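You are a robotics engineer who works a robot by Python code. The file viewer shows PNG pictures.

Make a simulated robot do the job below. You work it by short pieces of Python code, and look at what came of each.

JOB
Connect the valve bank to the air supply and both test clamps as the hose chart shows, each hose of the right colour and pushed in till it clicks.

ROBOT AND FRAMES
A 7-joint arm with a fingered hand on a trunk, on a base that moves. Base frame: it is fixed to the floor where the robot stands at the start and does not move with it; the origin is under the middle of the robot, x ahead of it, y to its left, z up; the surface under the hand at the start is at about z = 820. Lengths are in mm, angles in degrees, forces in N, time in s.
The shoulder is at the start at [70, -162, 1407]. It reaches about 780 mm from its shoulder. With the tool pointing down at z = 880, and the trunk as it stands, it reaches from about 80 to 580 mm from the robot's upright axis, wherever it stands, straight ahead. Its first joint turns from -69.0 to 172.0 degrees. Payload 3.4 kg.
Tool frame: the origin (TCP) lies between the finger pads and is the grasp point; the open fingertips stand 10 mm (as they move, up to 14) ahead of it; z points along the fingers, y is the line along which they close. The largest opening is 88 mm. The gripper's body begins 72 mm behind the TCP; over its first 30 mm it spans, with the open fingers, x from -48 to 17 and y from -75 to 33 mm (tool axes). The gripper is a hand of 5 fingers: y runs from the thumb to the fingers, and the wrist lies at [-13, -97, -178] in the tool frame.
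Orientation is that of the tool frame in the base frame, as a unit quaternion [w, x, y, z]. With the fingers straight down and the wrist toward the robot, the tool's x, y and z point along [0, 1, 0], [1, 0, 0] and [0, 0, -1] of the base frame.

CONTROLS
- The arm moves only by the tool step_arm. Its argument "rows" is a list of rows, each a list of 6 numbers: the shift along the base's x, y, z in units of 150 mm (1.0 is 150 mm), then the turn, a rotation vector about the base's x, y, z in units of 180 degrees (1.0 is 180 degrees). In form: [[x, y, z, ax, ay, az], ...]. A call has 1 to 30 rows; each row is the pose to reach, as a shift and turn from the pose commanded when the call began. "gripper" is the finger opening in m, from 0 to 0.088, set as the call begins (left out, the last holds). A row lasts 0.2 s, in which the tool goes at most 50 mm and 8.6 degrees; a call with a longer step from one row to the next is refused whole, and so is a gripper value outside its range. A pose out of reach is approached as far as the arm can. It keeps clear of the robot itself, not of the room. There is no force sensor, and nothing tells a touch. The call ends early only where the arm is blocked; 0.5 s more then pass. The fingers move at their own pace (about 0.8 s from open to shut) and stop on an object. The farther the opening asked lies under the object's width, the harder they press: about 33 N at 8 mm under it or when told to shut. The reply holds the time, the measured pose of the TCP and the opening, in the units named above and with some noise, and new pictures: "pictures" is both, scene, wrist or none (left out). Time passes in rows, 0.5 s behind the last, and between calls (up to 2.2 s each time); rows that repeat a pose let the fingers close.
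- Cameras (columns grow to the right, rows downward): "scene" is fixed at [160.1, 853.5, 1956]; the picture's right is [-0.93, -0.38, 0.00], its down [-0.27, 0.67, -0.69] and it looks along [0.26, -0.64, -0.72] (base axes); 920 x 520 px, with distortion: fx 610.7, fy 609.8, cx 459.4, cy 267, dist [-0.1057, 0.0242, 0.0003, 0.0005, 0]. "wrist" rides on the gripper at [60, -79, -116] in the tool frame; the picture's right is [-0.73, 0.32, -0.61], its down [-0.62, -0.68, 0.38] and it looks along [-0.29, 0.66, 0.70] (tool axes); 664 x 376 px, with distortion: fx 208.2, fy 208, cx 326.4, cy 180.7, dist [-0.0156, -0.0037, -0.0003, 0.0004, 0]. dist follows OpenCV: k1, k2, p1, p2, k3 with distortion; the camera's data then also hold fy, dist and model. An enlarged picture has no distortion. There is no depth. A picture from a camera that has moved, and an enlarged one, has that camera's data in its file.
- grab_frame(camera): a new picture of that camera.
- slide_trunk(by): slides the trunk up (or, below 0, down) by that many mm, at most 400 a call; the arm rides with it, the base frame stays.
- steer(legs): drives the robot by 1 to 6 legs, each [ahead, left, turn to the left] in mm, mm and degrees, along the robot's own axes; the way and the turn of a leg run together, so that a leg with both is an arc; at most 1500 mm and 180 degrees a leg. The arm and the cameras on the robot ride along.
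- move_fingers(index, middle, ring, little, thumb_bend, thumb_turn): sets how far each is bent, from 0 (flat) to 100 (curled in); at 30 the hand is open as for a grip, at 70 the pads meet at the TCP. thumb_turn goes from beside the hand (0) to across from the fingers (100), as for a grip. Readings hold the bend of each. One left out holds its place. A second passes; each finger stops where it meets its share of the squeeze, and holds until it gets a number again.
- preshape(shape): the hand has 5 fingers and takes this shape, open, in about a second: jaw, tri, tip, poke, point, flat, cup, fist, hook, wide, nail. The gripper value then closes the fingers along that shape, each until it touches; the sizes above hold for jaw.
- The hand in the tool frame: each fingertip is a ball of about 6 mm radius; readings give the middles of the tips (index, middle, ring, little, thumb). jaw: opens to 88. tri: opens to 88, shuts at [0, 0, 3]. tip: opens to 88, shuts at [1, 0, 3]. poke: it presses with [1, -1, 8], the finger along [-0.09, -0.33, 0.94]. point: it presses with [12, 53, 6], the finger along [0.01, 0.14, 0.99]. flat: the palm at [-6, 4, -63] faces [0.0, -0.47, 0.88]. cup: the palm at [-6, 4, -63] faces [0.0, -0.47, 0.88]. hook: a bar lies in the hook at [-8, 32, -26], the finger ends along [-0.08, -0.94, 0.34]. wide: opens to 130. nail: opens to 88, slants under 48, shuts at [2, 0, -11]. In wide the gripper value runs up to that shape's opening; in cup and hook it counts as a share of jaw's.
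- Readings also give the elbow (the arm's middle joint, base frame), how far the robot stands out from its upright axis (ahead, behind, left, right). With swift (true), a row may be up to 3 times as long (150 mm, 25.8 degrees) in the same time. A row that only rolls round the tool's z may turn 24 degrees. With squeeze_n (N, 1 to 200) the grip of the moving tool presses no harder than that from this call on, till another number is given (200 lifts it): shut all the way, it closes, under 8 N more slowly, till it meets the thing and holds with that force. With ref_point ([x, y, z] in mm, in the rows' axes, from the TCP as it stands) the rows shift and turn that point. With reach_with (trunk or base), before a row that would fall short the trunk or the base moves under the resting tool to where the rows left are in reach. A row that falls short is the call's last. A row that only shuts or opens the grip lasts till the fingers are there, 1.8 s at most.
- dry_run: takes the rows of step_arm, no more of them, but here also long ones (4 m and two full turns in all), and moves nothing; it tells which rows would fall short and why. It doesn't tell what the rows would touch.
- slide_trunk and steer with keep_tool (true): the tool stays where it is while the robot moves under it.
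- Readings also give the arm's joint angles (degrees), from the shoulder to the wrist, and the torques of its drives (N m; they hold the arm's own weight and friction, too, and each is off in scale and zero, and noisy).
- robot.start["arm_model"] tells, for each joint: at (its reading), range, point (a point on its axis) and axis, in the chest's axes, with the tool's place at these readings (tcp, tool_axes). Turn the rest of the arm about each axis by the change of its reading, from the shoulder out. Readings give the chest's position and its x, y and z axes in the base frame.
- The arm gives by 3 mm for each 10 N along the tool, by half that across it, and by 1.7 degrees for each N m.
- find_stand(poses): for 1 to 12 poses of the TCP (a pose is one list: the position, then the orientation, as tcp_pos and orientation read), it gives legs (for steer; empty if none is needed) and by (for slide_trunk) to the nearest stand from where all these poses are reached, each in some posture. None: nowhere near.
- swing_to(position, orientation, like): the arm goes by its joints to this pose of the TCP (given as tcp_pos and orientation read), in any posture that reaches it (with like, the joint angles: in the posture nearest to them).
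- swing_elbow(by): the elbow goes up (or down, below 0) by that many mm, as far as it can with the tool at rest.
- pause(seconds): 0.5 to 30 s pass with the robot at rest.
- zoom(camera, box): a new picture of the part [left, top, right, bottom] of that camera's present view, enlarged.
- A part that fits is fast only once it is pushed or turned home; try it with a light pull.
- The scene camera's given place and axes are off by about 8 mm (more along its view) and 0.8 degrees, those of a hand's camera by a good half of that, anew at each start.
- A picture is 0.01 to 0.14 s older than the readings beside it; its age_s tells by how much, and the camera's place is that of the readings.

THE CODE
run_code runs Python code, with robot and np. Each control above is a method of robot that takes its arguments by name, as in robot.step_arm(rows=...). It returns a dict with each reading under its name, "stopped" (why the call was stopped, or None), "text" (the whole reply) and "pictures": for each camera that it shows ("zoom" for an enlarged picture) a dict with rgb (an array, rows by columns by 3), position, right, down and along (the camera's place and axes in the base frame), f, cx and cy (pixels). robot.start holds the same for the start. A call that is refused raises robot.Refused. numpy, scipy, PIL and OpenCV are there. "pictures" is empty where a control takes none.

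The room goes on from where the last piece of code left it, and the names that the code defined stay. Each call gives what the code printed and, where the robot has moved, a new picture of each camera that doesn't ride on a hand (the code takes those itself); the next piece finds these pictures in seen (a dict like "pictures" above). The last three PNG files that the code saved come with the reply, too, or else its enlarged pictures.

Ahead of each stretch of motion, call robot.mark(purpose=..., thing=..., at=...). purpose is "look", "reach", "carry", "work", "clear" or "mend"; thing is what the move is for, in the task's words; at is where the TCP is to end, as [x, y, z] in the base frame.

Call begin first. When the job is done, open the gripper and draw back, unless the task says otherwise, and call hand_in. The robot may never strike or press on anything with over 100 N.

Request:
begin()

```text
The code runs in /workdir/runs/start0.
time_s: 0.0
tcp_pos: [284.7, -427.0, 1135.7]
orientation: [-0.001, 0.707, 0.708, 0.001]
width: 87.8
shape: jaw
bend: [30.0, 30.0, 30.0, 30.0, 30.0, 97.0]
fingertips: [[4.9, 49.4, 2.0], [-8.6, 50.0, 2.9], [-22.8, 50.8, -0.1], [-36.9, 47.7, -16.6], [0.7, -49.7, 0.8]]
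joint angles: [41.5, 116.5, -83.6, 125.6, -129.6, 13.4, -136.8]
joint torques: [0.19, 8.44, 3.8, 0.6, -0.02, -0.37, -0.11]
elbow: [-3.5, -453.8, 1492.2]
trunk travel left (down, up): [-894.0, 46.0]
robot x, y, heading: [4.3, 0.6, -0.1]
stands out: [350.0, 261.0, 261.0, 522.0]
chest position: [-0.8, -3.9, 1406.0]
chest axes: [[1.0, 0.0, 0.0005], [0.0, 1.0, 0.0025], [-0.0005, -0.0025, 1.0]]
at 0 s; pictures: scene
```

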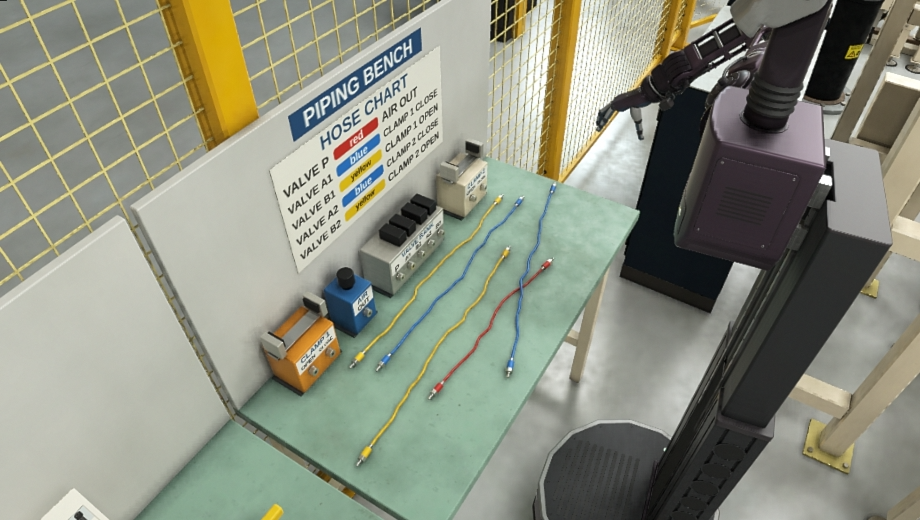

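```python
from PIL import Image
import cv2, json
s=robot.start
print(s.keys())
print(s['arm_model'])
for k,v in s['pictures'].items():
    print(k,{a:b for a,b in v.items() if a!='rgb'})
def Z(cam,box,name):
    r=robot.zoom(camera=cam,box=box)
    p=r['pictures']['zoom']
    Image.fromarray(p['rgb']).save(name)
    print(name,p['rgb'].shape,{a:b for a,b in p.items() if a!='rgb'})
    return p
z1=Z('scene',[250,20,480,280],'z1.png')
z2=Z('scene',[250,255,410,405],'z2.png')
z3=Z('scene',[350,130,510,300],'z3.png')
```

```text
dict_keys(['stopped', 'text', 'time_s', 'tcp_pos', 'orientation', 'width', 'shape', 'bend', 'fingertips', 'joint angles', 'joint torques', 'elbow', 'trunk travel left (down, up)', 'robot x, y, heading', 'stands out', 'chest position', 'chest axes', 'pictures', 'arm_model'])
{'at': [41.52, 116.52, -83.63, 125.55, -129.64, 13.35, -136.76], 'range': [[-66.0, 170.0], [-23.0, 147.0], [-147.0, 147.0], [2.0, 144.0], [-164.0, 164.0], [-81.0, 81.0], [-172.0, 172.0]], 'point': [[70.6, -91.6, 0.2], [70.6, -158.2, 0.4], [43.2, -241.0, 31.6], [-1.6, -447.0, 87.5], [62.8, -462.0, 29.0], [190.4, -434.0, -91.2], [223.5, -434.1, -135.2]], 'axis': [[0.0, -1.0, 0.0025], [-0.749, -0.0016, -0.6626], [-0.2959, -0.8939, 0.3367], [0.6786, 0.0514, 0.7327], [0.719, 0.1575, -0.6769], [-0.5486, 0.7266, -0.4136], [0.601, -0.0012, -0.7992]], 'slides': [False, False, False, False, False, False, False], 'tcp': [287.1, -421.8, -269.2], 'tool_axes': [[-0.0014, 1.0, -0.0025], [1.0, 0.0014, -0.001], [-0.001, -0.0025, -1.0]]}
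scene {'position': array([ 160.1,  853.5, 1956. ]), 'right': array([-0.9254, -0.379 ,  0.    ]), 'down': array([-0.2737,  0.6684, -0.6916]), 'along': array([ 0.2621, -0.64  , -0.7222]), 'f': 610.7, 'cx': 459.4, 'cy': 267.0, 'fy': 609.8, 'dist': array([-0.1057,  0.0242,  0.0003,  0.0005,  0.    ]), 'model': 'radial', 'age_s': 0.082}
wrist {'position': array([ 208.1, -367.5, 1253.5]), 'right': array([ 0.3239, -0.7266,  0.6059]), 'down': array([-0.6804, -0.624 , -0.3844]), 'along': array([ 0.6574, -0.2878, -0.6965]), 'f': 208.2, 'cx': 326.4, 'cy': 180.7, 'fy': 208.0, 'dist': array([-0.0156, -0.0037, -0.0003,  0.0004,  0.    ]), 'model': 'radial', 'age_s': 0.036}
z1.png (518, 920, 3) {'position': array([ 160.1,  853.5, 1956. ]), 'right': array([-0.9254, -0.379 ,  0.    ]), 'down': array([-0.2737,  0.6684, -0.6916]), 'along': array([ 0.2621, -0.64  , -0.7222]), 'f': 1177.8, 'cx': 648.1, 'cy': 491.9, 'age_s': 0.082}
z2.png (518, 920, 3) {'position': array([ 160.1,  853.5, 1956. ]), 'right': array([-0.9254, -0.379 ,  0.    ]), 'down': array([-0.2737,  0.6684, -0.6916]), 'along': array([ 0.2621, -0.64  , -0.7222]), 'f': 2066.3, 'cx': 904.3, 'cy': 41.3, 'age_s': 0.082}
z3.png (518, 920, 3) {'position': array([ 160.1,  853.5, 1956. ]), 'right': array([-0.9254, -0.379 ,  0.    ]), 'down': array([-0.2737,  0.6684, -0.6916]), 'along': array([ 0.2621, -0.64  , -0.7222]), 'f': 1840.8, 'cx': 549.6, 'cy': 417.3, 'age_s': 0.082}
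at 0 s; pictures: z1.png, z2.png, z3.png
```

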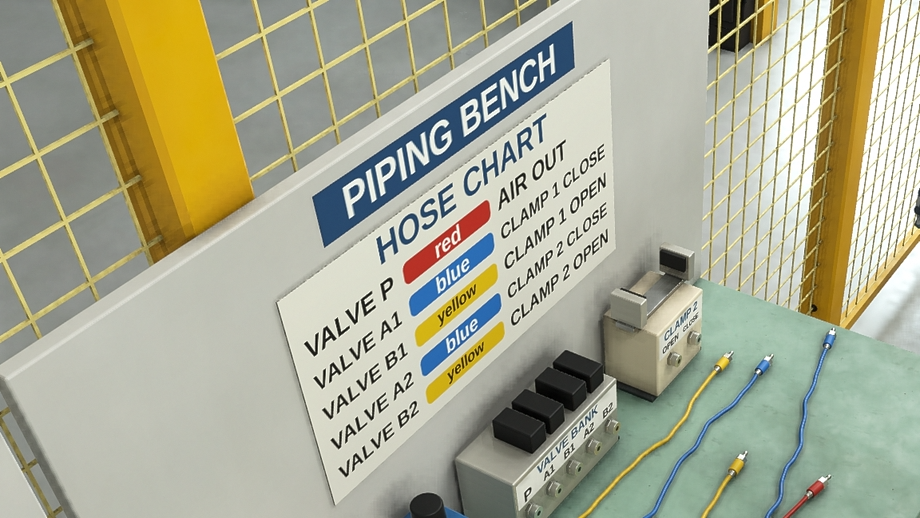

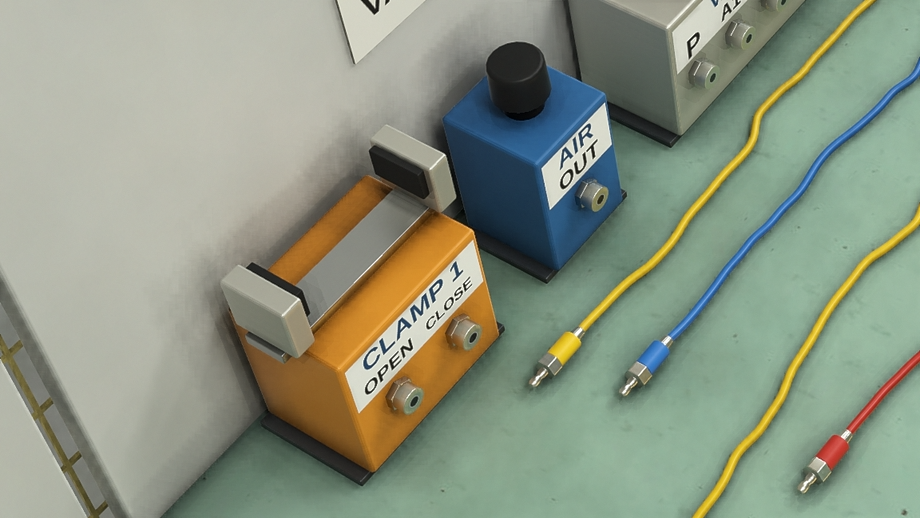

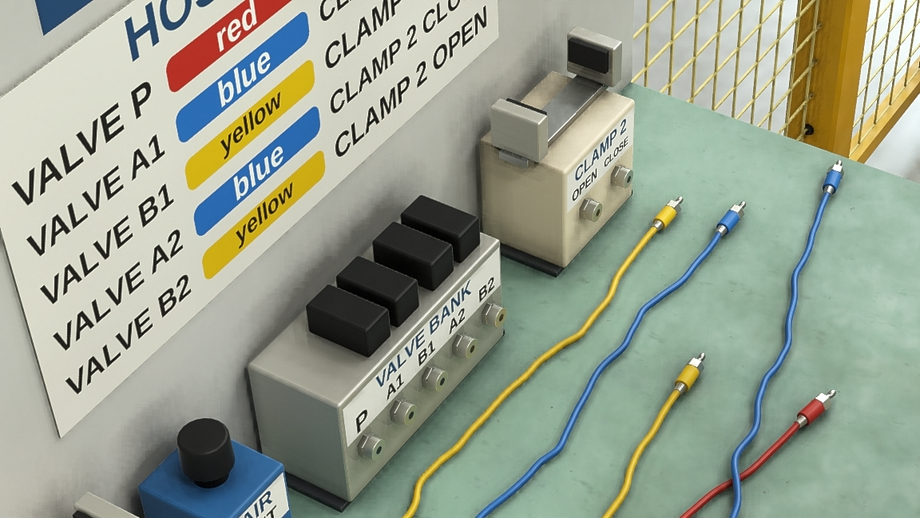

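```python
Image.fromarray(s['pictures']['wrist']['rgb']).resize((1328,752),Image.LANCZOS).save('w0.png')
z4=Z('scene',[330,320,530,480],'z4.png')
z5=Z('scene',[470,170,590,300],'z5.png')
```

```text
z4.png (518, 920, 3) {'position': array([ 160.1,  853.5, 1956. ]), 'right': array([-0.9254, -0.379 ,  0.    ]), 'down': array([-0.2737,  0.6684, -0.6916]), 'along': array([ 0.2621, -0.64  , -0.7222]), 'f': 1927.0, 'cx': 554.9, 'cy': -167.6, 'age_s': 0.082}
z5.png (518, 920, 3) {'position': array([ 160.1,  853.5, 1956. ]), 'right': array([-0.9254, -0.379 ,  0.    ]), 'down': array([-0.2737,  0.6684, -0.6916]), 'along': array([ 0.2621, -0.64  , -0.7222]), 'f': 2410.9, 'cx': 179.3, 'cy': 386.3, 'age_s': 0.082}
at 0 s; pictures: w0.png, z4.png, z5.png
```

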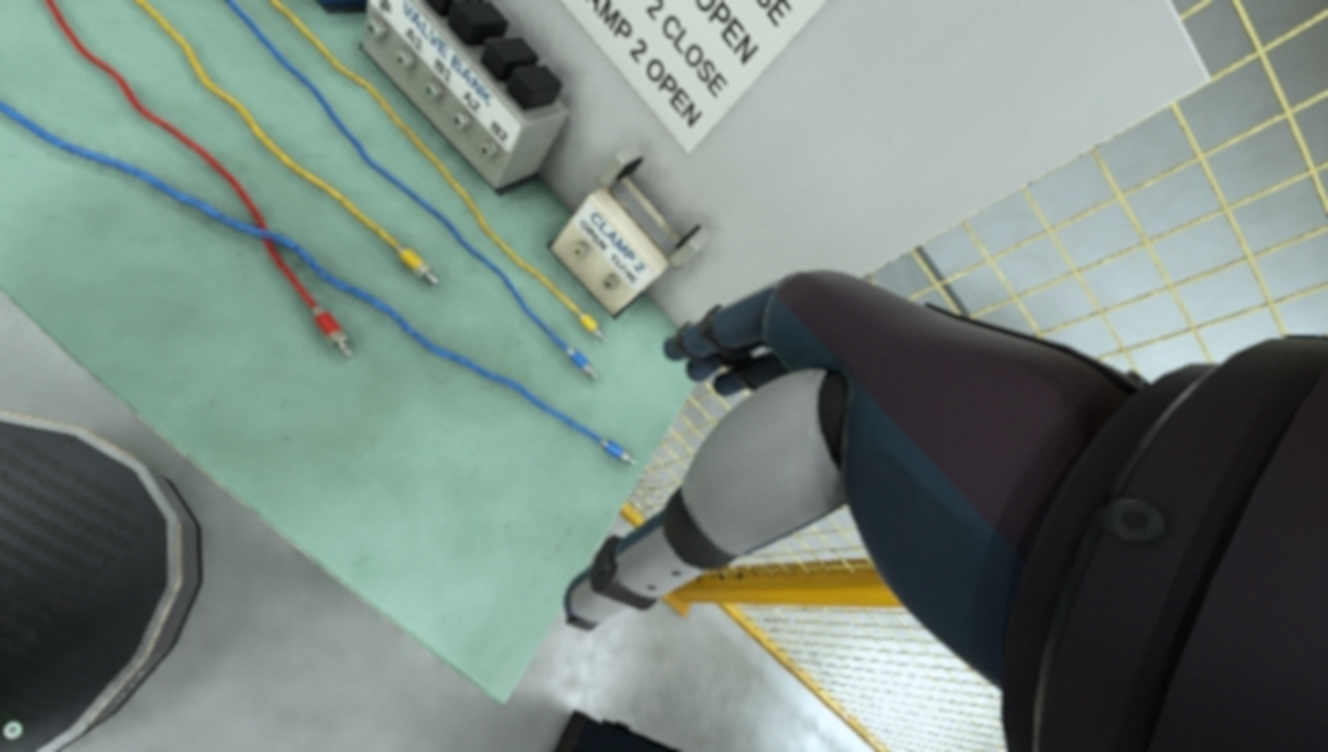

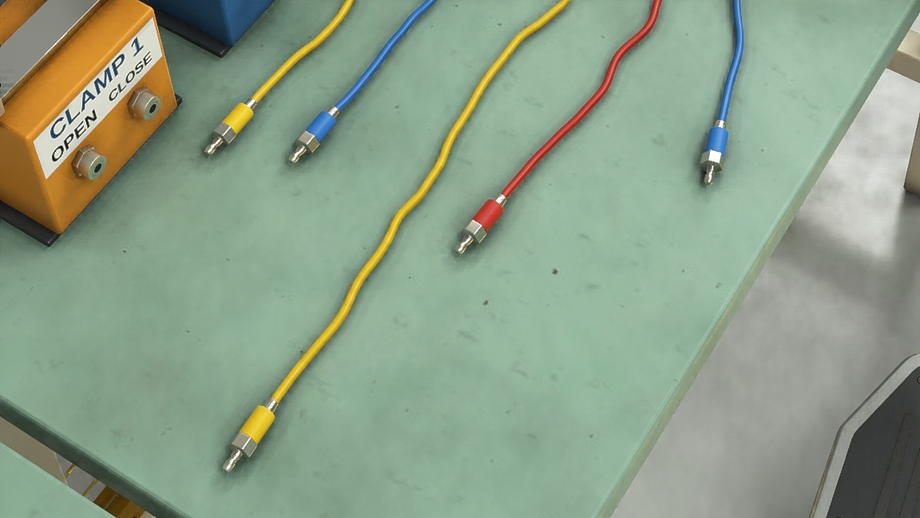

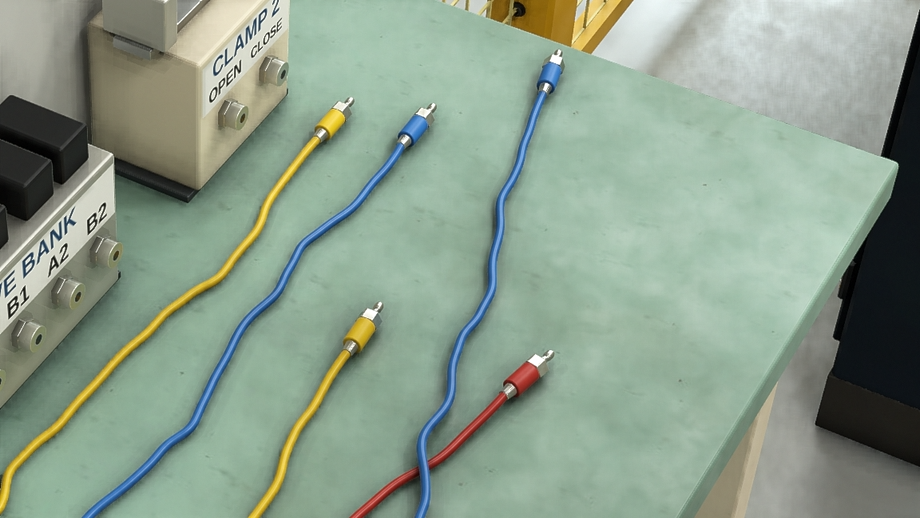

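```python
from scipy.spatial.transform import Rotation as Rot
from scipy.optimize import least_squares
np.set_printoptions(precision=2,suppress=True,linewidth=160)
def Rc(p): return np.array([p['right'],p['down'],p['along']],float).T
def Kof(p): return np.array([[p['f'],0,p['cx']],[0,p.get('fy',p['f']),p['cy']],[0,0,1.]])
def ray(p,u,v):
    d=p.get('dist',None)
    if d is not None:
        xy=cv2.undistortPoints(np.array([[[u,v]]],float),Kof(p),np.array(d,float))[0,0]
    else:
        xy=[(u-p['cx'])/p['f'],(v-p['cy'])/p.get('fy',p['f'])]
    r=Rc(p)@np.array([xy[0],xy[1],1.]); return np.array(p['position'],float),r/np.linalg.norm(r)
def proj(p,P):
    P=np.atleast_2d(np.array(P,float)); Q=(P-p['position'])@Rc(p)
    d=p.get('dist',None)
    uv,_=cv2.projectPoints(Q,np.zeros(3),np.zeros(3),Kof(p),np.array(d,float) if d is not None else np.zeros(5))
    return uv[:,0,:].squeeze()
def onz(p,u,v,z):
    o,r=ray(p,u,v); return o+r*(z-o[2])/r[2]
def tri(obs):
    A=np.zeros((3,3));b=np.zeros(3);rs=[]
    for p,u,v in obs:
        o,r=ray(p,u,v);M=np.eye(3)-np.outer(r,r);A+=M;b+=M@o;rs.append((o,M))
    P=np.linalg.solve(A,b)
    return P,[round(float(np.linalg.norm(M@(P-o))),1) for o,M in rs]
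S0=s['pictures']['scene'];W0=s['pictures']['wrist']
wz1=Z('wrist',[160,0,290,100],'wz1.png')
wz2=Z('wrist',[250,70,370,200],'wz2.png')
wz3=Z('wrist',[130,110,330,250],'wz3.png')
```

```text
wz1.png (377, 664, 3) {'position': array([ 208.1, -367.5, 1253.5]), 'right': array([ 0.32, -0.73,  0.61]), 'down': array([-0.68, -0.62, -0.38]), 'along': array([ 0.66, -0.29, -0.7 ]), 'f': 742.1, 'cx': 703.3, 'cy': 665.3, 'age_s': 0.036}
wz2.png (377, 664, 3) {'position': array([ 208.1, -367.5, 1253.5]), 'right': array([ 0.32, -0.73,  0.61]), 'down': array([-0.68, -0.62, -0.38]), 'along': array([ 0.66, -0.29, -0.7 ]), 'f': 598.6, 'cx': 379.6, 'cy': 320.9, 'age_s': 0.036}
wz3.png (377, 664, 3) {'position': array([ 208.1, -367.5, 1253.5]), 'right': array([ 0.32, -0.73,  0.61]), 'down': array([-0.68, -0.62, -0.38]), 'along': array([ 0.66, -0.29, -0.7 ]), 'f': 547.6, 'cx': 591.3, 'cy': 190.0, 'age_s': 0.036}
at 0 s; pictures: wz1.png, wz2.png, wz3.png
```

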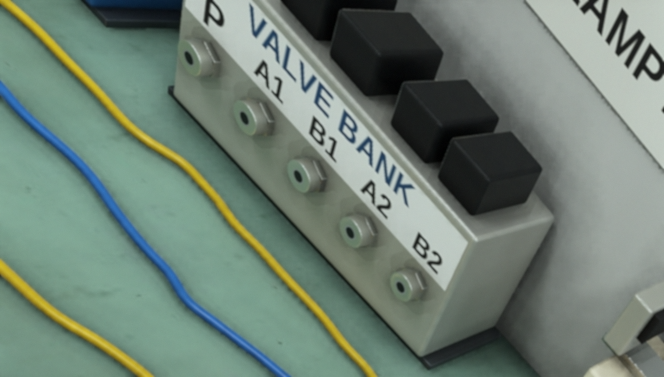

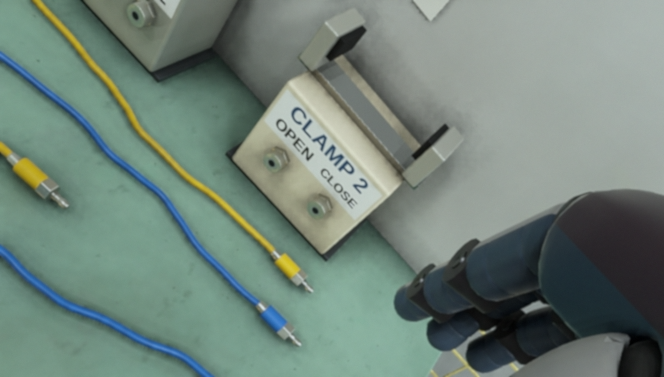

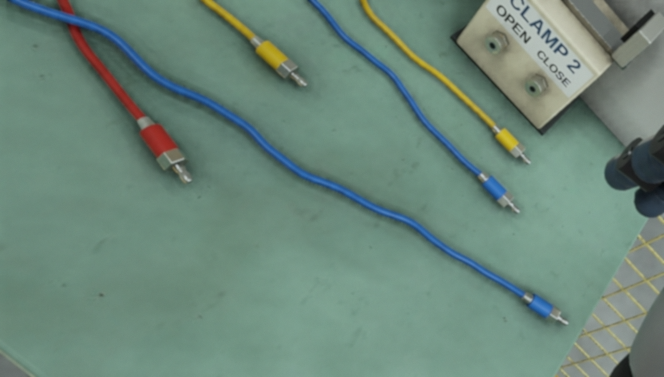

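```python
pts={'P':((z3,375,453),(wz1,187,59)),'A1':((z3,408,414),(wz1,243,118)),'B1':((z3,440,380),(wz1,299,177)),'A2':((z3,468,348),(wz1,351,233)),'B2':((z3,497,317),(wz1,402,286)),
'C2O':((z3,596,212),(wz2,271,162)),'C2C':((z3,627,178),(wz2,315,210)),
'redtip':((z5,553,352),(wz3,189,181)),'y2tip':((z5,380,303),(wz3,305,84)),'y1tip':((z5,351,99),(wz3,529,162)),'b1tip':((z5,434,104),(wz3,518,211)),'b2tip':((z5,559,51),(wz3,567,323)),
'redsl':((z5,522,379),(wz3,159,141)),'y2sl':((z5,360,333),(wz3,271,55)),'y1sl':((z5,331,122),(wz3,508,141)),'b1sl':((z5,414,129),(wz3,494,188)),'b2sl':((z5,549,75),(wz3,541,307)),
'corner':((z5,897,160),(W0,251,351))}
for k,v in pts.items(): print(k,*tri(v))
za=Z('scene',[370,215,460,285],'z1.png')
zb=Z('scene',[290,330,400,395],'z2.png')
zc=Z('scene',[340,430,400,480],'z3.png')
```

```text
P [672.61 -21.93 870.62] [4.1, 4.1]
A1 [664.49 -68.08 873.78] [3.4, 3.4]
B1 [ 657.04 -113.76  874.5 ] [4.1, 4.1]
A2 [ 651.1  -157.72  874.32] [4.1, 4.1]
B2 [ 643.81 -201.9   875.48] [4.9, 4.9]
C2O [ 614.11 -360.44  879.93] [5.3, 5.3]
C2C [ 604.59 -415.55  881.14] [5.2, 5.2]
redtip [ 361.42 -270.95  828.6 ] [7.4, 7.4]
y2tip [ 479.77 -270.69  830.71] [6.4, 6.4]
y1tip [ 566.56 -460.97  836.17] [6.7, 6.7]
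b1tip [ 508.84 -476.65  837.43] [6.9, 6.9]
b2tip [ 442.49 -569.55  838.62] [7.7, 7.7]
redsl [ 372.93 -239.67  828.37] [7.2, 7.2]
y2sl [ 482.29 -238.2   830.78] [5.9, 5.9]
y1sl [ 571.47 -431.95  834.91] [6.3, 6.3]
b1sl [ 513.72 -445.92  835.85] [6.6, 6.6]
b2sl [ 441.38 -540.64  836.86] [6.9, 6.9]
corner [ 189.76 -557.63  818.01] [8.4, 8.4]
z1.png (518, 920, 3) {'position': array([ 160.1,  853.5, 1956. ]), 'right': array([-0.93, -0.38,  0.  ]), 'down': array([-0.27,  0.67, -0.69]), 'along': array([ 0.26, -0.64, -0.72]), 'f': 4494.6, 'cx': 787.6, 'cy': 384.8, 'age_s': 0.082}
z2.png (518, 920, 3) {'position': array([ 160.1,  853.5, 1956. ]), 'right': array([-0.93, -0.38,  0.  ]), 'down': array([-0.27,  0.67, -0.69]), 'along': array([ 0.26, -0.64, -0.72]), 'f': 4747.6, 'cx': 1358.6, 'cy': -492.0, 'age_s': 0.082}
z3.png (518, 920, 3) {'position': array([ 160.1,  853.5, 1956. ]), 'right': array([-0.93, -0.38,  0.  ]), 'down': array([-0.27,  0.67, -0.69]), 'along': array([ 0.26, -0.64, -0.72]), 'f': 6043.9, 'cx': 1358.0, 'cy': -1629.4, 'age_s': 0.082}
at 0 s; pictures: z1.png, z2.png, z3.png
```

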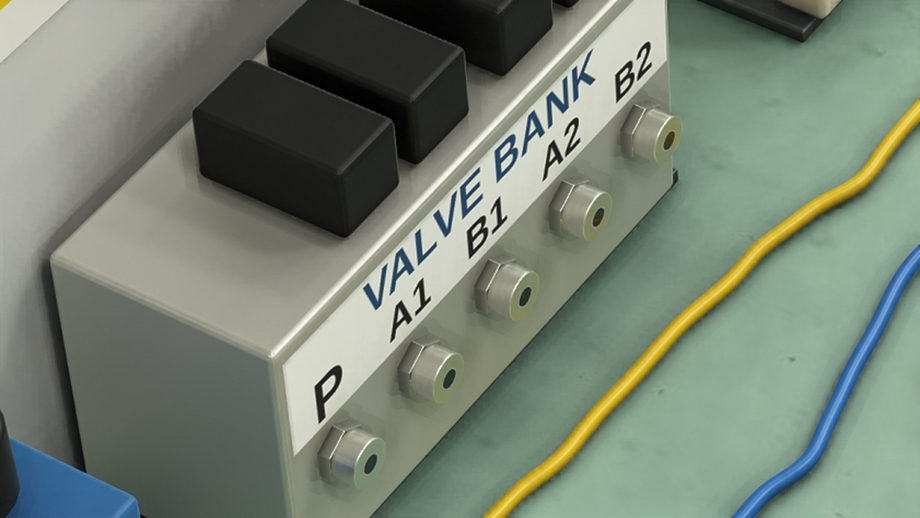

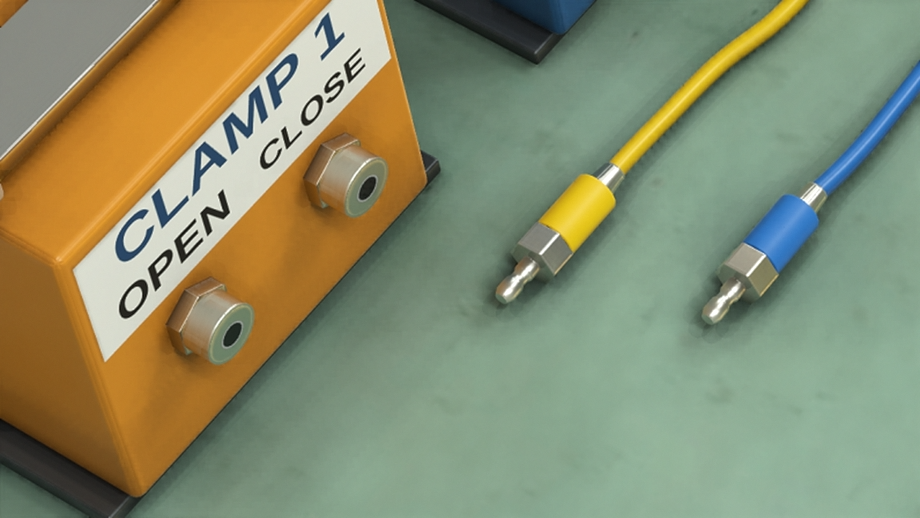

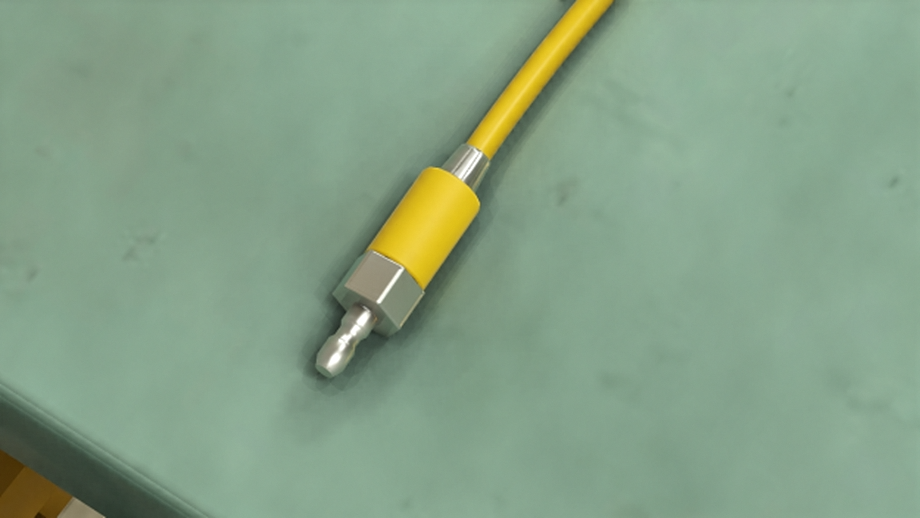

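```python
import copy
def corr(p,x):
    q=dict(p); R=Rot.from_rotvec(np.radians(x[3:6])).as_matrix()
    q['position']=np.array(p['position'])+x[:3]
    for k in('right','down','along'): q[k]=R@np.array(p[k])
    return q
names=list(pts)
def res(x):
    r=list(x[:3]/6)+list(x[3:6]/0.5)+list(x[6:9]/3)+list(x[9:12]/0.3)
    for i,k in enumerate(names):
        P=x[12+3*i:15+3*i]
        for j,(p,u,v) in enumerate(pts[k]):
            q=corr(p,x[6*j:6*j+6]); r+=list((proj(q,P)-[u,v])/(1.5))
    X=x[12:].reshape(-1,3)
    zs=[X[i,2] for i,k in enumerate(names) if k.endswith('sl') or k.endswith('tip')]
    r+=list((np.array(zs)-np.mean(zs))/0.7)
    r+=[(X[names.index('corner'),2]-(np.mean(zs)-8))/3]
    zs=X[:5,2]; r+=list((zs-zs.mean())/0.3)
    return np.array(r)
x0=np.r_[np.zeros(12),np.concatenate([tri(pts[k])[0] for k in names])]
sol=least_squares(res,x0); xs=sol.x[:6]; print(sol.x[:12],sol.cost)
for i,k in enumerate(names): print(k,sol.x[12+3*i:15+3*i])
```

```text
[ 1.74  1.26 -2.04 -0.11 -0.23  0.45 -0.44 -0.31  0.51  0.36 -0.05 -0.06] 6.045164443847319
P [681.56 -17.4  872.4 ]
A1 [674.83 -63.09 872.6 ]
B1 [ 668.12 -109.3   872.6 ]
A2 [ 662.27 -153.9   872.55]
B2 [ 655.94 -198.74  872.57]
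C2O [ 628.33 -360.63  874.26]
C2C [ 619.81 -417.5   874.03]
redtip [ 369.77 -268.89  827.75]
y2tip [ 489.88 -268.64  827.81]
y1tip [ 581.29 -463.97  827.78]
b1tip [ 523.13 -480.86  827.9 ]
b2tip [ 456.41 -576.8   827.72]
redsl [ 381.21 -237.3   827.74]
y2sl [ 492.26 -235.78  827.97]
y1sl [ 585.61 -433.73  827.74]
b1sl [ 527.32 -448.58  827.85]
b2sl [ 454.6  -546.01  827.7 ]
corner [ 198.5  -554.68  821.81]
at 0 s; pictures: none, as the robot has not moved
```

```python
def SC(p): return corr(p,xs)
def topview(p,name,z=826,xr=(150,850),yr=(-650,550),sc=1.0):
    xsr=np.arange(xr[1],xr[0],-1/sc); ysr=np.arange(yr[1],yr[0],-1/sc)
    X,Y=np.meshgrid(xsr,ysr,indexing='ij')
    uv=proj(p,np.c_[X.ravel(),Y.ravel(),np.full(X.size,z)]).reshape(X.shape+(2,)).astype(np.float32)
    im=cv2.remap(p['rgb'],uv[...,0],uv[...,1],cv2.INTER_CUBIC)
    for x in range(int(np.ceil(xr[0]/100))*100,xr[1],100):
        r=int((xr[1]-x)*sc); cv2.line(im,(0,r),(12,r),(255,255,255),1); cv2.putText(im,str(x),(14,r+4),0,0.4,(255,255,255),1)
    for y in range(int(np.ceil(yr[0]/100))*100,yr[1],100):
        c=int((yr[1]-y)*sc); cv2.line(im,(c,0),(c,12),(0,0,0),1); cv2.putText(im,str(y),(c-12,24),0,0.4,(0,0,0),1)
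        for x in range(int(np.ceil(xr[0]/100))*100,xr[1],100): cv2.circle(im,(c,int((xr[1]-x)*sc)),1,(0,0,0),-1)
    Image.fromarray(im).save(name); return im
zall=robot.zoom(camera='scene',box=[230,150,650,520])['pictures']['zoom']
topview(SC(zall),'top.png');
for k,(p,u,v) in {'C1O':(zb,232,335),'C1C':(zb,367,188),'AIR':(z2,599,199)}.items(): print(k,onz(SC(p),u,v,873))
ends={'y1L':(zb,(503,298),(596,178+14)),'b1L':(zb,(709,319),(800,207)),'y2L':(zc,(326,371),(455,190)),'rL':(z4,(459,251),(494,204)),'b2L':(z4,(709,184),(718,131))}
for k,(p,a,b) in ends.items():
    A=onz(SC(p),*a,828);B=onz(SC(p),*b,828);d=A-B
    print(k,A,B,np.linalg.norm(d),np.degrees(np.arctan2(d[1],d[0])))
print('table corners',onz(SC(S0),639,211,820),onz(SC(S0),240,411,820),onz(SC(S0),452,519,820),'leg',onz(SC(S0),577,380,0))
```

```text
C1O [729.04 298.99 873.  ]
C1C [720.52 242.78 873.  ]
AIR [700.94 110.84 873.  ]
y1L [688.25 235.5  828.  ] [681.8  193.04 828.  ] 42.94831496452062 81.37329055632084
b1L [630.82 219.3  828.  ] [624.83 175.05 828.  ] 44.65828872915196 82.29055014319334
y2L [560.61 435.54 828.  ] [555.66 392.03 828.  ] 43.786014955377546 83.50813384472517
rL [492.88 239.43 828.  ] [486.2  196.62 828.  ] 43.324220720395154 81.13876974801815
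b2L [355.79 124.81 828.  ] [364.73  80.65 828.  ] 45.05074405984146 101.44458491423444
table corners [ 199.33 -554.52  820.  ] [855.13 422.52 820.  ] [347.13 457.02 820.  ] leg [ 252.83 -501.95    0.  ]
at 0 s; pictures: top.png
```

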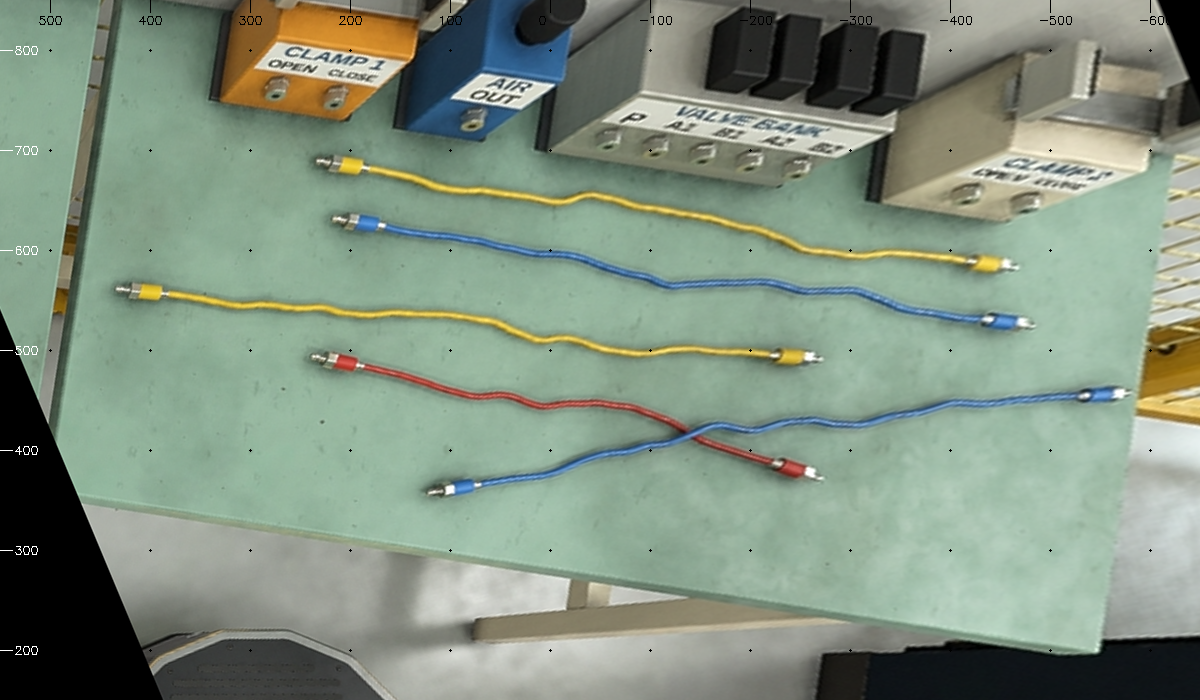

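```python
AM=s['arm_model']; Q0=np.array(AM['at']); PT=np.array(AM['point']); AX=np.array(AM['axis']); AX/=np.linalg.norm(AX,axis=1)[:,None]; RNG=np.array(AM['range'])
T0=np.array(AM['tcp']); R0=np.array(AM['tool_axes']).T
def rodr(a,t):
    K=np.array([[0,-a[2],a[1]],[a[2],0,-a[0]],[-a[1],a[0],0]]); return np.eye(3)+np.sin(t)*K+(1-np.cos(t))*K@K
def fk(q):
    R=np.eye(3);t=np.zeros(3);P=[]
    for i in range(7):
        P.append(R@PT[i]+t)
        Ri=rodr(AX[i],np.radians(q[i]-Q0[i])); t=t+R@(PT[i]-Ri@PT[i]); R=R@Ri
    return R@T0+t,R@R0,P
def Rz(a): return Rot.from_euler('z',a,degrees=True).as_matrix()
def gripR(yaw,tilt=15,roll=0):
    # plug axis horizontal at heading yaw; tool x leads, leaned back by tilt; roll>0 brings the wrist over the plug
    B=Rz(yaw)@np.diag([1,-1,-1.])
    return B@Rot.from_euler('x',roll,degrees=True).as_matrix()@Rot.from_euler('y',tilt,degrees=True).as_matrix()
R=gripR(0,15,20); print(R, R@np.array([-13,-97,-178]), R@np.array([60,-79,-116]))
zr=Z('scene',[520,0,920,520],'z1.png')
zr2=Z('scene',[620,0,880,280],'z2.png')
print(fk(Q0)[2])
```

```text
[[ 0.97  0.    0.26]
 [-0.09 -0.94  0.33]
 [ 0.24 -0.34 -0.91]] [-58.63  33.5  191.58] [ 27.93  30.6  146.9 ]
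z1.png (518, 920, 3) {'position': array([ 160.1,  853.5, 1956. ]), 'right': array([-0.93, -0.38,  0.  ]), 'down': array([-0.27,  0.67, -0.69]), 'along': array([ 0.26, -0.64, -0.72]), 'f': 562.5, 'cx': 446.5, 'cy': 266.2, 'age_s': 0.082}
z2.png (518, 920, 3) {'position': array([ 160.1,  853.5, 1956. ]), 'right': array([-0.93, -0.38,  0.  ]), 'down': array([-0.27,  0.67, -0.69]), 'along': array([ 0.26, -0.64, -0.72]), 'f': 1053.1, 'cx': 33.5, 'cy': 494.0, 'age_s': 0.082}
[array([ 70.6, -91.6,   0.2]), array([  70.6, -158.2,    0.4]), array([  43.2, -241. ,   31.6]), array([  -1.6, -447. ,   87.5]), array([  62.8, -462. ,   29. ]), array([ 190.4, -434. ,  -91.2]), array([ 223.5, -434.1, -135.2])]
at 0 s; pictures: z1.png, z2.png
```

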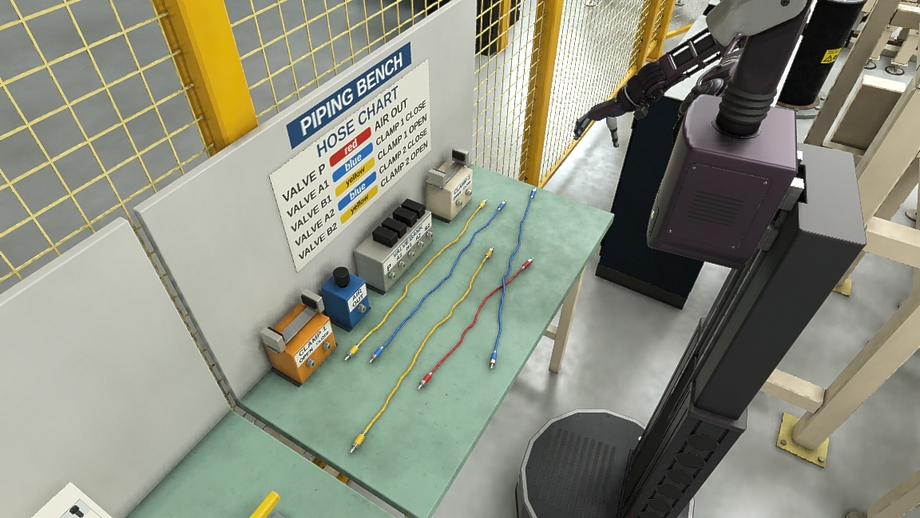

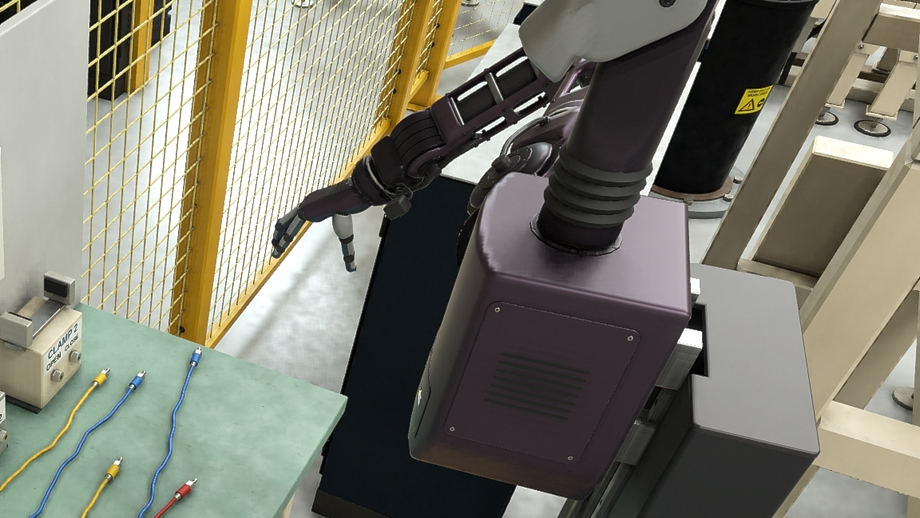

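```python
NY=-8.2
RT=Rz(NY)   # bench frame: a toward wall, l to the left
def T2B(a,l,z): return RT@np.array([a,l,z],float)
def B2T(P): return RT.T@np.array(P,float)
PORT={k:sol.x[12+3*i:15+3*i].copy() for i,k in enumerate(names[:7])}
PORT.update(C1O=np.array([729.0,299,873]),C1C=np.array([720.5,242.8,873]),AIR=np.array([700.9,110.8,873]))
for k,v in PORT.items(): print(k,B2T(v))
PLUG={'y1L':([683.5,204,828],81.4),'b1L':([626.5,187,828],82.3),'y2L':([557,403,828],83.5),'rL':([488,207.5,828],81.1),'b2L':([362,93,828],101.4),
'y1R':([585.6,-433.7,828],-98.1),'b1R':([527.3,-448.6,828],-97.4),'y2R':([492.3,-235.8,828],-94.1),'rR':([381.2,-237.3,828],-109.9),'b2R':([454.6,-546,828],-86.6)}
for k,v in PLUG.items(): print(k,B2T(v[0]))
def ik(P,R,q0,wq=0.02):
    def f(q):
        p,r,_=fk(q)
        return np.r_[(p-P),Rot.from_matrix(r@R.T).as_rotvec()*200,wq*(q-q0)]
    r=least_squares(f,np.clip(q0,RNG[:,0]+1,RNG[:,1]-1),bounds=(RNG[:,0],RNG[:,1]),max_nfev=60)
    return r.x,np.linalg.norm(r.fun[:6])
def tochest(st,P,R):
    # st=(a,l,heading in bench frame,chest z)
    o=T2B(st[0],st[1],st[3]);H=Rz(st[2]+NY)
    return H.T@(np.array(P)-o),H.T@R
cur=robot.start
def pose(r): 
    w,x,y,z=r['orientation']; return np.array(r['tcp_pos'],float),Rot.from_quat([x,y,z,w]).as_matrix()
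def row(P,R,P0,Rr0): return list((np.array(P)-P0)/150)+list(Rot.from_matrix(R@Rr0.T).as_rotvec()/np.pi)
def quat(R): x,y,z,w=Rot.from_matrix(R).as_quat(); return [w,x,y,z]
Pc,Rcur=pose(cur)
def virt(st,P,R):
    p,r=tochest(st,P,R); return p+np.array(cur['chest position']),r
st=(200,-100,0,1330)
seq=[(np.array(PLUG['y1R'][0])+[0,0,80],gripR(-5,15,10)),(np.array(PLUG['y1R'][0])+[0,0,60],gripR(-50,15,10)),(np.array(PLUG['y1R'][0])+[0,0,60],gripR(-98,15,10)),(PLUG['y1R'][0],gripR(-98,15,10)),(PORT['C2O']-T2B(40,0,0),gripR(NY,15,20))]
rows=[row(*virt(st,P,R),Pc,Rcur) for P,R in seq]
r=robot.dry_run(rows=rows); print(r['text']); print(r.keys())
q=Q0.copy()
for P,R in seq:
    q,e=ik(*tochest(st,P,R),q); print(q,round(e,1),fk(q)[2][3])
```

```text
P [677.08  79.99 872.4 ]
A1 [676.93  33.81 872.6 ]
B1 [676.87 -12.89 872.6 ]
A2 [677.45 -57.86 872.55]
B2 [ 677.58 -103.16  872.57]
C2O [ 673.34 -267.32  874.26]
C2C [ 673.02 -324.83  874.03]
C1O [678.9  399.92 873.  ]
C1C [678.5  343.08 873.  ]
AIR [677.93 209.64 873.  ]
y1L [647.42 299.4  828.  ]
b1L [593.42 274.45 828.  ]
y2L [493.83 478.32 828.  ]
rL [453.42 274.98 828.  ]
b2L [345.03 143.68 828.  ]
y1R [ 641.47 -345.74  828.  ]
b1R [ 585.89 -368.81  828.  ]
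y2R [ 520.9  -163.17  828.  ]
rR [ 411.15 -180.5   828.  ]
b2R [ 527.83 -475.58  828.  ]
would fall short: row 3, 4, 5 (row 3: joint 5 at its end (1 is at the shoulder); short by 2.0 mm and 214.0 degrees; another posture of the arm reaches the last pose; with reach_with the robot looks for a place from which the rows are in reach)
fingertips at the last pose, as now bent (base frame): [[440.0, -216.0, 934.0], [426.0, -215.0, 929.0], [412.0, -215.0, 928.0], [395.0, -217.0, 940.0], [435.0, -123.0, 967.0]]
dict_keys(['stopped', 'text', 'would fall short', 'fingertips at the last pose, as now bent (base frame)', 'pictures'])
[  66.38   49.2  -109.4   105.6  -141.43   81.    -12.24] 0.1 [ 270.29 -374.68  -96.86]
[  73.06   35.55 -119.07   87.19 -111.23   81.     21.15] 0.0 [ 320.75 -317.7   -90.03]
[  72.17   30.88 -116.24   66.33  -83.42   81.     42.25] 0.0 [ 331.51 -295.01  -96.58]
[  63.47   23.56 -115.84   49.37  -83.21   76.82   34.59] 0.0 [ 327.44 -258.48 -141.63]
[  77.73   33.38 -131.93  102.14 -132.31   63.95    9.84] 0.0 [ 329.91 -310.6   -75.28]
at 0 s; pictures: scene
```

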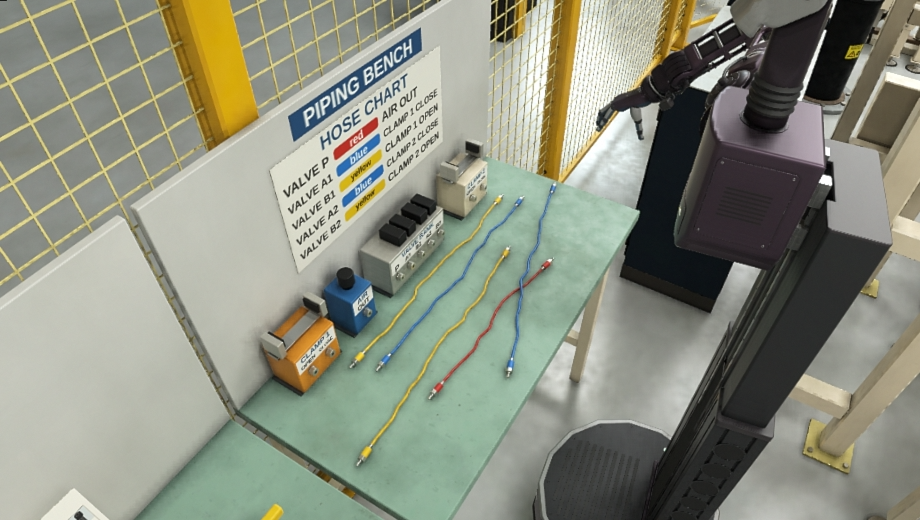

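```python
import time
def fkJ(q):
    R=np.eye(3);t=np.zeros(3);P=[];A=[]
    for i in range(7):
        P.append(R@PT[i]+t);A.append(R@AX[i])
        Ri=rodr(AX[i],np.radians(q[i]-Q0[i])); t=t+R@(PT[i]-Ri@PT[i]); R=R@Ri
    p=R@T0+t;P=np.array(P);A=np.array(A)
    J=np.r_[np.cross(A,p-P).T,A.T*200]*np.pi/180
    return p,R@R0,P,J
MID=RNG.mean(1);HALF=(RNG[:,1]-RNG[:,0])/2
def ikm(P,R,q0,it=80):
    q=np.array(q0,float)
    for k in range(it):
        p,r,PP,J=fkJ(q)
        e=np.r_[P-p,Rot.from_matrix(R@r.T).as_rotvec()*200]
        Ji=J.T@np.linalg.inv(J@J.T+0.02*np.eye(6))
        u=(q-MID)/HALF
        g=-(u**5)*HALF*0.15*(k<it-10); g=np.clip(g,-5,5)
        dq=Ji@e+(np.eye(7)-Ji@J)@g
        m=np.abs(dq).max(); 
        if m>15:dq*=15/m
        q=np.clip(q+dq,RNG[:,0],RNG[:,1])
    p,r,PP,J=fkJ(q);e=np.r_[P-p,Rot.from_matrix(R@r.T).as_rotvec()*200]
    return q,np.linalg.norm(e),PP[3]
qs=np.array([60,50,-90,90,-120,60,-20.])
def show(st,keys,tilt=15,rollp=5,rolli=20):
    print('station',st)
    for k in keys:
        if k in PLUG: P,R=np.array(PLUG[k][0]),gripR(PLUG[k][1],tilt,rollp)
        else: P,R=PORT[k]-T2B(22,0,0),gripR(NY,tilt,rolli)
        q,e,el=ikm(*tochest(st,P,R),qs); print(' %4s'%k,q.round(0),round(e,1),el.round(0))
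show((230,-80,0,1380),['y1R','b1R','y2R','rR','b2R','C2C','C2O','B2','A1','P','b2L'])
show((230,150,25,1330),['y1L','b1L','y2L','rL','b2L','C1O','C1C','AIR','B2','A2'])
show((230,150,0,1330),['y1L','b1L','y2L','rL','b2L','C1O','C1C','AIR','B2','A2'])
```

```text
station (230, -80, 0, 1380)
  y1R [ 50.  17. -99.  27. -95.  81.  21.] 2.4 [ 301. -222. -197.]
  b1R [  49.   33. -102.   56.  -98.   78.   35.] 0.0 [ 275. -303. -182.]
  y2R [  48.   14. -108.   70. -100.   80.   66.] 0.0 [ 292. -209. -211.]
   rR [  41.   27. -108.   92. -107.   71.   90.] 0.0 [ 251. -273. -224.]
  b2R [  45.   49. -102.   68. -108.   72.   25.] 0.0 [ 223. -374. -162.]
  C2C [  46.   49.  -94.   94. -148.   67.  -16.] 0.0 [ 229. -373. -157.]
  C2O [  49.   42.  -99.   95. -147.   72.   -8.] 0.0 [ 257. -343. -166.]
   B2 [  65.   10. -124.   83. -129.   70.   14.] 0.0 [ 343. -188. -145.]
   A1 [  62.  -16. -128.   56. -114.   69.    9.] 0.0 [ 319.  -52. -151.]
    P [  55.  -23. -121.   38. -117.   72.   -1.] 21.9 [ 286.  -16. -171.]
  b2L [  38.  -23. -147.   78. -164.   72.  -36.] 56.3 [ 222.  -24. -234.]
station (230, 150, 25, 1330)
  y1L [  54.   26. -111.   93. -164.   64.  -46.] 22.2 [ 299. -270. -177.]
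  b1L [  63.   22. -132.  103. -164.   71.  -25.] 30.5 [ 324. -252. -151.]
  y2L [  47.  -11. -111.   68. -164.   76.  -44.] 0.2 [ 280.  -71. -212.]
   rL [  63.   -6. -147.  112. -160.   81.    6.] 61.2 [ 331. -110. -161.]
  b2L [  48.   -1. -147.  134. -164.   81.    1.] 210.1 [ 284. -139. -224.]
  C1O [  67.   -7. -114.   54. -110.   79.   14.] 0.0 [ 345.  -97. -131.]
  C1C [  73.    2. -124.   73. -106.   73.   25.] 0.0 [ 363. -146. -104.]
  AIR [  74.   25. -126.  100. -121.   73.   33.] 0.0 [ 344. -269.  -95.]
   B2 [  14.   81.  -70.  111. -148.   60.   -1.] 0.0 [  99. -459.  -70.]
   A2 [  25.   76.  -78.  114. -148.   68.    2.] 0.0 [ 120. -451.  -91.]
station (230, 150, 0, 1330)
  y1L [  51.    1. -108.   75. -164.   57.  -67.] 6.4 [ 304. -138. -203.]
  b1L [  56.    3. -122.   89. -164.   63.  -51.] 17.8 [ 319. -153. -185.]
  y2L [  37.  -23. -119.   51. -164.   67.  -59.] 118.3 [ 223.  -15. -229.]
   rL [  59.  -15. -147.  103. -164.   81.  -17.] 8.1 [ 310.  -63. -173.]
  b2L [  50.    3. -147.  128. -164.   81.  -27.] 132.4 [ 294. -159. -215.]
  C1O [  53.  -23. -110.   18. -124.   78.  -10.] 216.9 [ 283.  -13. -174.]
  C1C [  59.  -23. -114.   42. -118.   80.    0.] 46.7 [ 300.  -14. -150.]
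  AIR [  76.   -6. -131.   81. -112.   69.   19.] 0.0 [ 362. -105.  -93.]
   B2 [  51.   54.  -94.  102. -144.   71.  -17.] 0.0 [ 227. -393. -127.]
   A2 [  54.   48.  -98.  104. -143.   76.  -11.] 0.0 [ 251. -371. -136.]
at 0 s; pictures: none, as the robot has not moved
```

```python
show((10,420,20,1270),['y1L','b1L','y2L','rL','b2L','C1O','C1C','AIR','A2'],tilt=15,rollp=0,rolli=30)
show((10,500,20,1270),['y1L','b1L','y2L','rL','b2L','C1O','C1C','AIR'],tilt=15,rollp=0,rolli=30)
show((20,500,0,1230),['y1L','b1L','y2L','rL','b2L','C1O','C1C','AIR'],tilt=15,rollp=0,rolli=30)
show((10,250,20,1270),['y1L','b1L','rL','b2L','C1C','AIR','P','A2','B2'],tilt=15,rollp=0,rolli=30)
show((100,160,20,1300),['y1L','b1L','rL','b2L','C1C','AIR','P','A2','B2'],tilt=15,rollp=0,rolli=30)
show((230,60,0,1380),['y1R','b1R','y2R','rR','b2R','C2C','C2O','B2','B1','A1','P'],tilt=15,rollp=10,rolli=30)
show((230,60,20,1380),['y1R','b1R','y2R','rR','b2R','C2C','C2O','B2','B1','A1','P'],tilt=15,rollp=10,rolli=30)
```

```text
station (10, 420, 20, 1270)
  y1L [  51.   54.  -84.   68. -135.   23. -111.] 0.0 [ 232. -390. -128.]
  b1L [  34.   62.  -68.   83. -147.   26. -107.] 0.0 [ 175. -419. -132.]
  y2L [  46.   43.  -89.  103. -164.   60.  -72.] 32.9 [ 249. -347. -169.]
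   rL [ -21.   54.  -14.  113. -164.   42. -111.] 5.5 [  30. -406. -182.]
  b2L [ 101.  112. -147.  109. -154.   -3. -127.] 117.3 [ -25. -450.  -42.]
  C1O [  72.   34. -102.   61. -109.   63.  -26.] 0.0 [ 327. -309.  -87.]
  C1C [  71.   42.  -99.   65. -110.   62.  -30.] 0.0 [ 302. -345.  -86.]
  AIR [  64.   56.  -91.   63. -107.   57.  -47.] 0.0 [ 246. -400.  -84.]
   A2 [  52.   63.  -82.   25.  -74.   48. -103.] 47.9 [ 203. -421.  -99.]
station (10, 500, 20, 1270)
  y1L [  55.   59.  -96.   62. -105.   11. -137.] 0.0 [ 218. -410. -106.]
  b1L [  40.   69.  -80.   76. -129.   12. -120.] 0.0 [ 162. -437. -101.]
  y2L [  22.   52.  -59.  108. -164.   54.  -90.] 31.4 [ 161. -387. -189.]
   rL [ -34.   65.   -6.  107. -161.   26. -108.] 0.0 [  19. -437. -125.]
  b2L [  -2.   92.  -83.   90. -113.  -36. -150.] 0.0 [  73. -468.  -15.]
  C1O [  70.   45.  -98.   65. -110.   61.  -32.] 0.0 [ 292. -358.  -85.]
  C1C [  67.   52.  -95.   65. -109.   59.  -39.] 0.0 [ 267. -383.  -85.]
  AIR [  60.   60.  -86.   53. -101.   54.  -63.] 0.0 [ 226. -412.  -86.]
station (20, 500, 0, 1230)
  y1L [  65.   38.  -95.   59. -105.   23. -145.] 0.0 [ 308. -324. -110.]
  b1L [  64.   49.  -97.   76. -120.   22. -130.] 0.0 [ 270. -374.  -99.]
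  y2L [  50.   36.  -86.  105. -162.   58.  -92.] 0.0 [ 276. -316. -171.]
   rL [  30.   67.  -66.  110. -153.   35. -109.] 0.0 [ 153. -432. -120.]
  b2L [ 100.   88. -147.   98. -164.  -17.  -84.] 125.1 [  98. -467.  -18.]
  C1O [  78.   17. -103.   53. -104.   65.  -39.] 0.0 [ 365. -223.  -71.]
  C1C [  77.   24. -102.   54. -104.   64.  -45.] 0.0 [ 355. -260.  -71.]
  AIR [  74.   34.  -96.   45. -100.   61.  -66.] 0.0 [ 331. -309.  -76.]
station (10, 250, 20, 1270)
  y1L [  57.   33.  -87.   64. -148.   37.  -94.] 0.0 [ 301. -302. -150.]
  b1L [  47.   42.  -79.   83. -159.   45.  -89.] 0.0 [ 257. -344. -164.]
   rL [  43.   48.  -92.  113. -164.   66.  -64.] 61.5 [ 225. -371. -164.]
  b2L [ -38.   50.   -9.  125. -164.   36. -131.] 2.5 [ -30. -393. -175.]
  C1C [  72.   14. -102.   41. -104.   65.  -26.] 0.0 [ 361. -204.  -98.]
  AIR [  72.   37. -101.   63. -109.   63.  -27.] 0.0 [ 318. -323.  -86.]
    P [  66.   53.  -94.   65. -109.   59.  -40.] 0.0 [ 261. -388.  -85.]
   A2 [ 59.  61. -85.  50. -99.  53. -68.] 0.0 [ 224. -413.  -88.]
   B2 [ 57.  59. -82.  37. -92.  52. -82.] 0.0 [ 227. -409.  -94.]
station (100, 160, 20, 1300)
  y1L [  52.   24.  -91.   73. -164.   51.  -74.] 1.8 [ 302. -256. -182.]
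  b1L [  54.   30. -102.   89. -164.   58.  -61.] 24.4 [ 297. -288. -168.]
   rL [  72.    9. -144.  109. -164.   78.  -12.] 12.7 [ 357. -189. -115.]
  b2L [  -2.   56.  -73.  137. -164.   66.  -85.] 192.6 [  72. -399. -195.]
  C1C [  70.    5. -108.   51. -109.   67.   -5.] 0.0 [ 360. -157. -112.]
  AIR [  71.   30. -108.   79. -118.   66.   -0.] 0.0 [ 333. -291.  -99.]
    P [  63.   52.  -98.   90. -124.   64.  -10.] 0.0 [ 260. -383. -100.]
   A2 [  50.   68.  -85.   87. -122.   56.  -30.] 0.0 [ 182. -434.  -88.]
   B2 [  46.   71.  -81.   83. -118.   52.  -38.] 0.0 [ 164. -442.  -82.]
station (230, 60, 0, 1380)
  y1R [ 48.  28. -94.  21. -96.  73.   4.] 9.5 [ 282. -280. -191.]
  b1R [ 46.  42. -98.  43. -97.  69.  14.] 0.0 [ 248. -344. -174.]
  y2R [  47.   37. -106.   83. -109.   74.   59.] 0.0 [ 259. -321. -184.]
   rR [  35.   49. -102.   99. -117.   68.   78.] 0.0 [ 195. -373. -185.]
  b2R [  38.   51.  -92.   39. -101.   60.   -6.] 0.0 [ 202. -382. -169.]
  C2C [  36.   62.  -79.   76. -125.   41.  -51.] 0.0 [ 174. -419. -132.]
  C2O [  35.   60.  -78.   85. -134.   48.  -39.] 0.0 [ 179. -411. -143.]
   B2 [  46.   43.  -94.   94. -144.   63.  -12.] 0.0 [ 246. -348. -171.]
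   B1 [  53.   29. -104.   92. -142.   68.    1.] 0.0 [ 292. -285. -177.]
   A1 [  55.   21. -107.   88. -140.   69.    5.] 0.0 [ 309. -244. -178.]
    P [  59.   12. -113.   83. -135.   68.   10.] 0.0 [ 327. -197. -170.]
station (230, 60, 20, 1380)
  y1R [ 35.  53. -89.  36. -85.  66.   9.] 0.0 [ 190. -386. -172.]
  b1R [ 25.  62. -85.  53. -90.  60.  16.] 0.0 [ 145. -419. -149.]
  y2R [  34.   56.  -97.   92. -111.   65.   66.] 0.0 [ 176. -400. -163.]
   rR [  11.   63.  -84.  103. -120.   57.   84.] 0.0 [ 106. -420. -163.]
  b2R [  9.  65. -77.  42. -85.  48.  -8.] 0.0 [ 101. -426. -152.]
  C2C [  -0.   79.  -60.   80. -125.   23.  -35.] 0.0 [  84. -457.  -82.]
  C2O [   2.   77.  -59.   90. -138.   33.  -21.] 0.0 [  88. -454.  -91.]
   B2 [  25.   63.  -77.  103. -149.   59.   -2.] 0.0 [ 146. -422. -145.]
   B1 [  40.   51.  -92.  103. -148.   67.    9.] 0.0 [ 209. -381. -165.]
   A1 [  46.   44.  -98.  100. -146.   70.   14.] 0.0 [ 242. -351. -172.]
    P [  50.   36. -102.   96. -142.   71.   18.] 0.0 [ 273. -316. -174.]
at 0 s; pictures: none, as the robot has not moved
```

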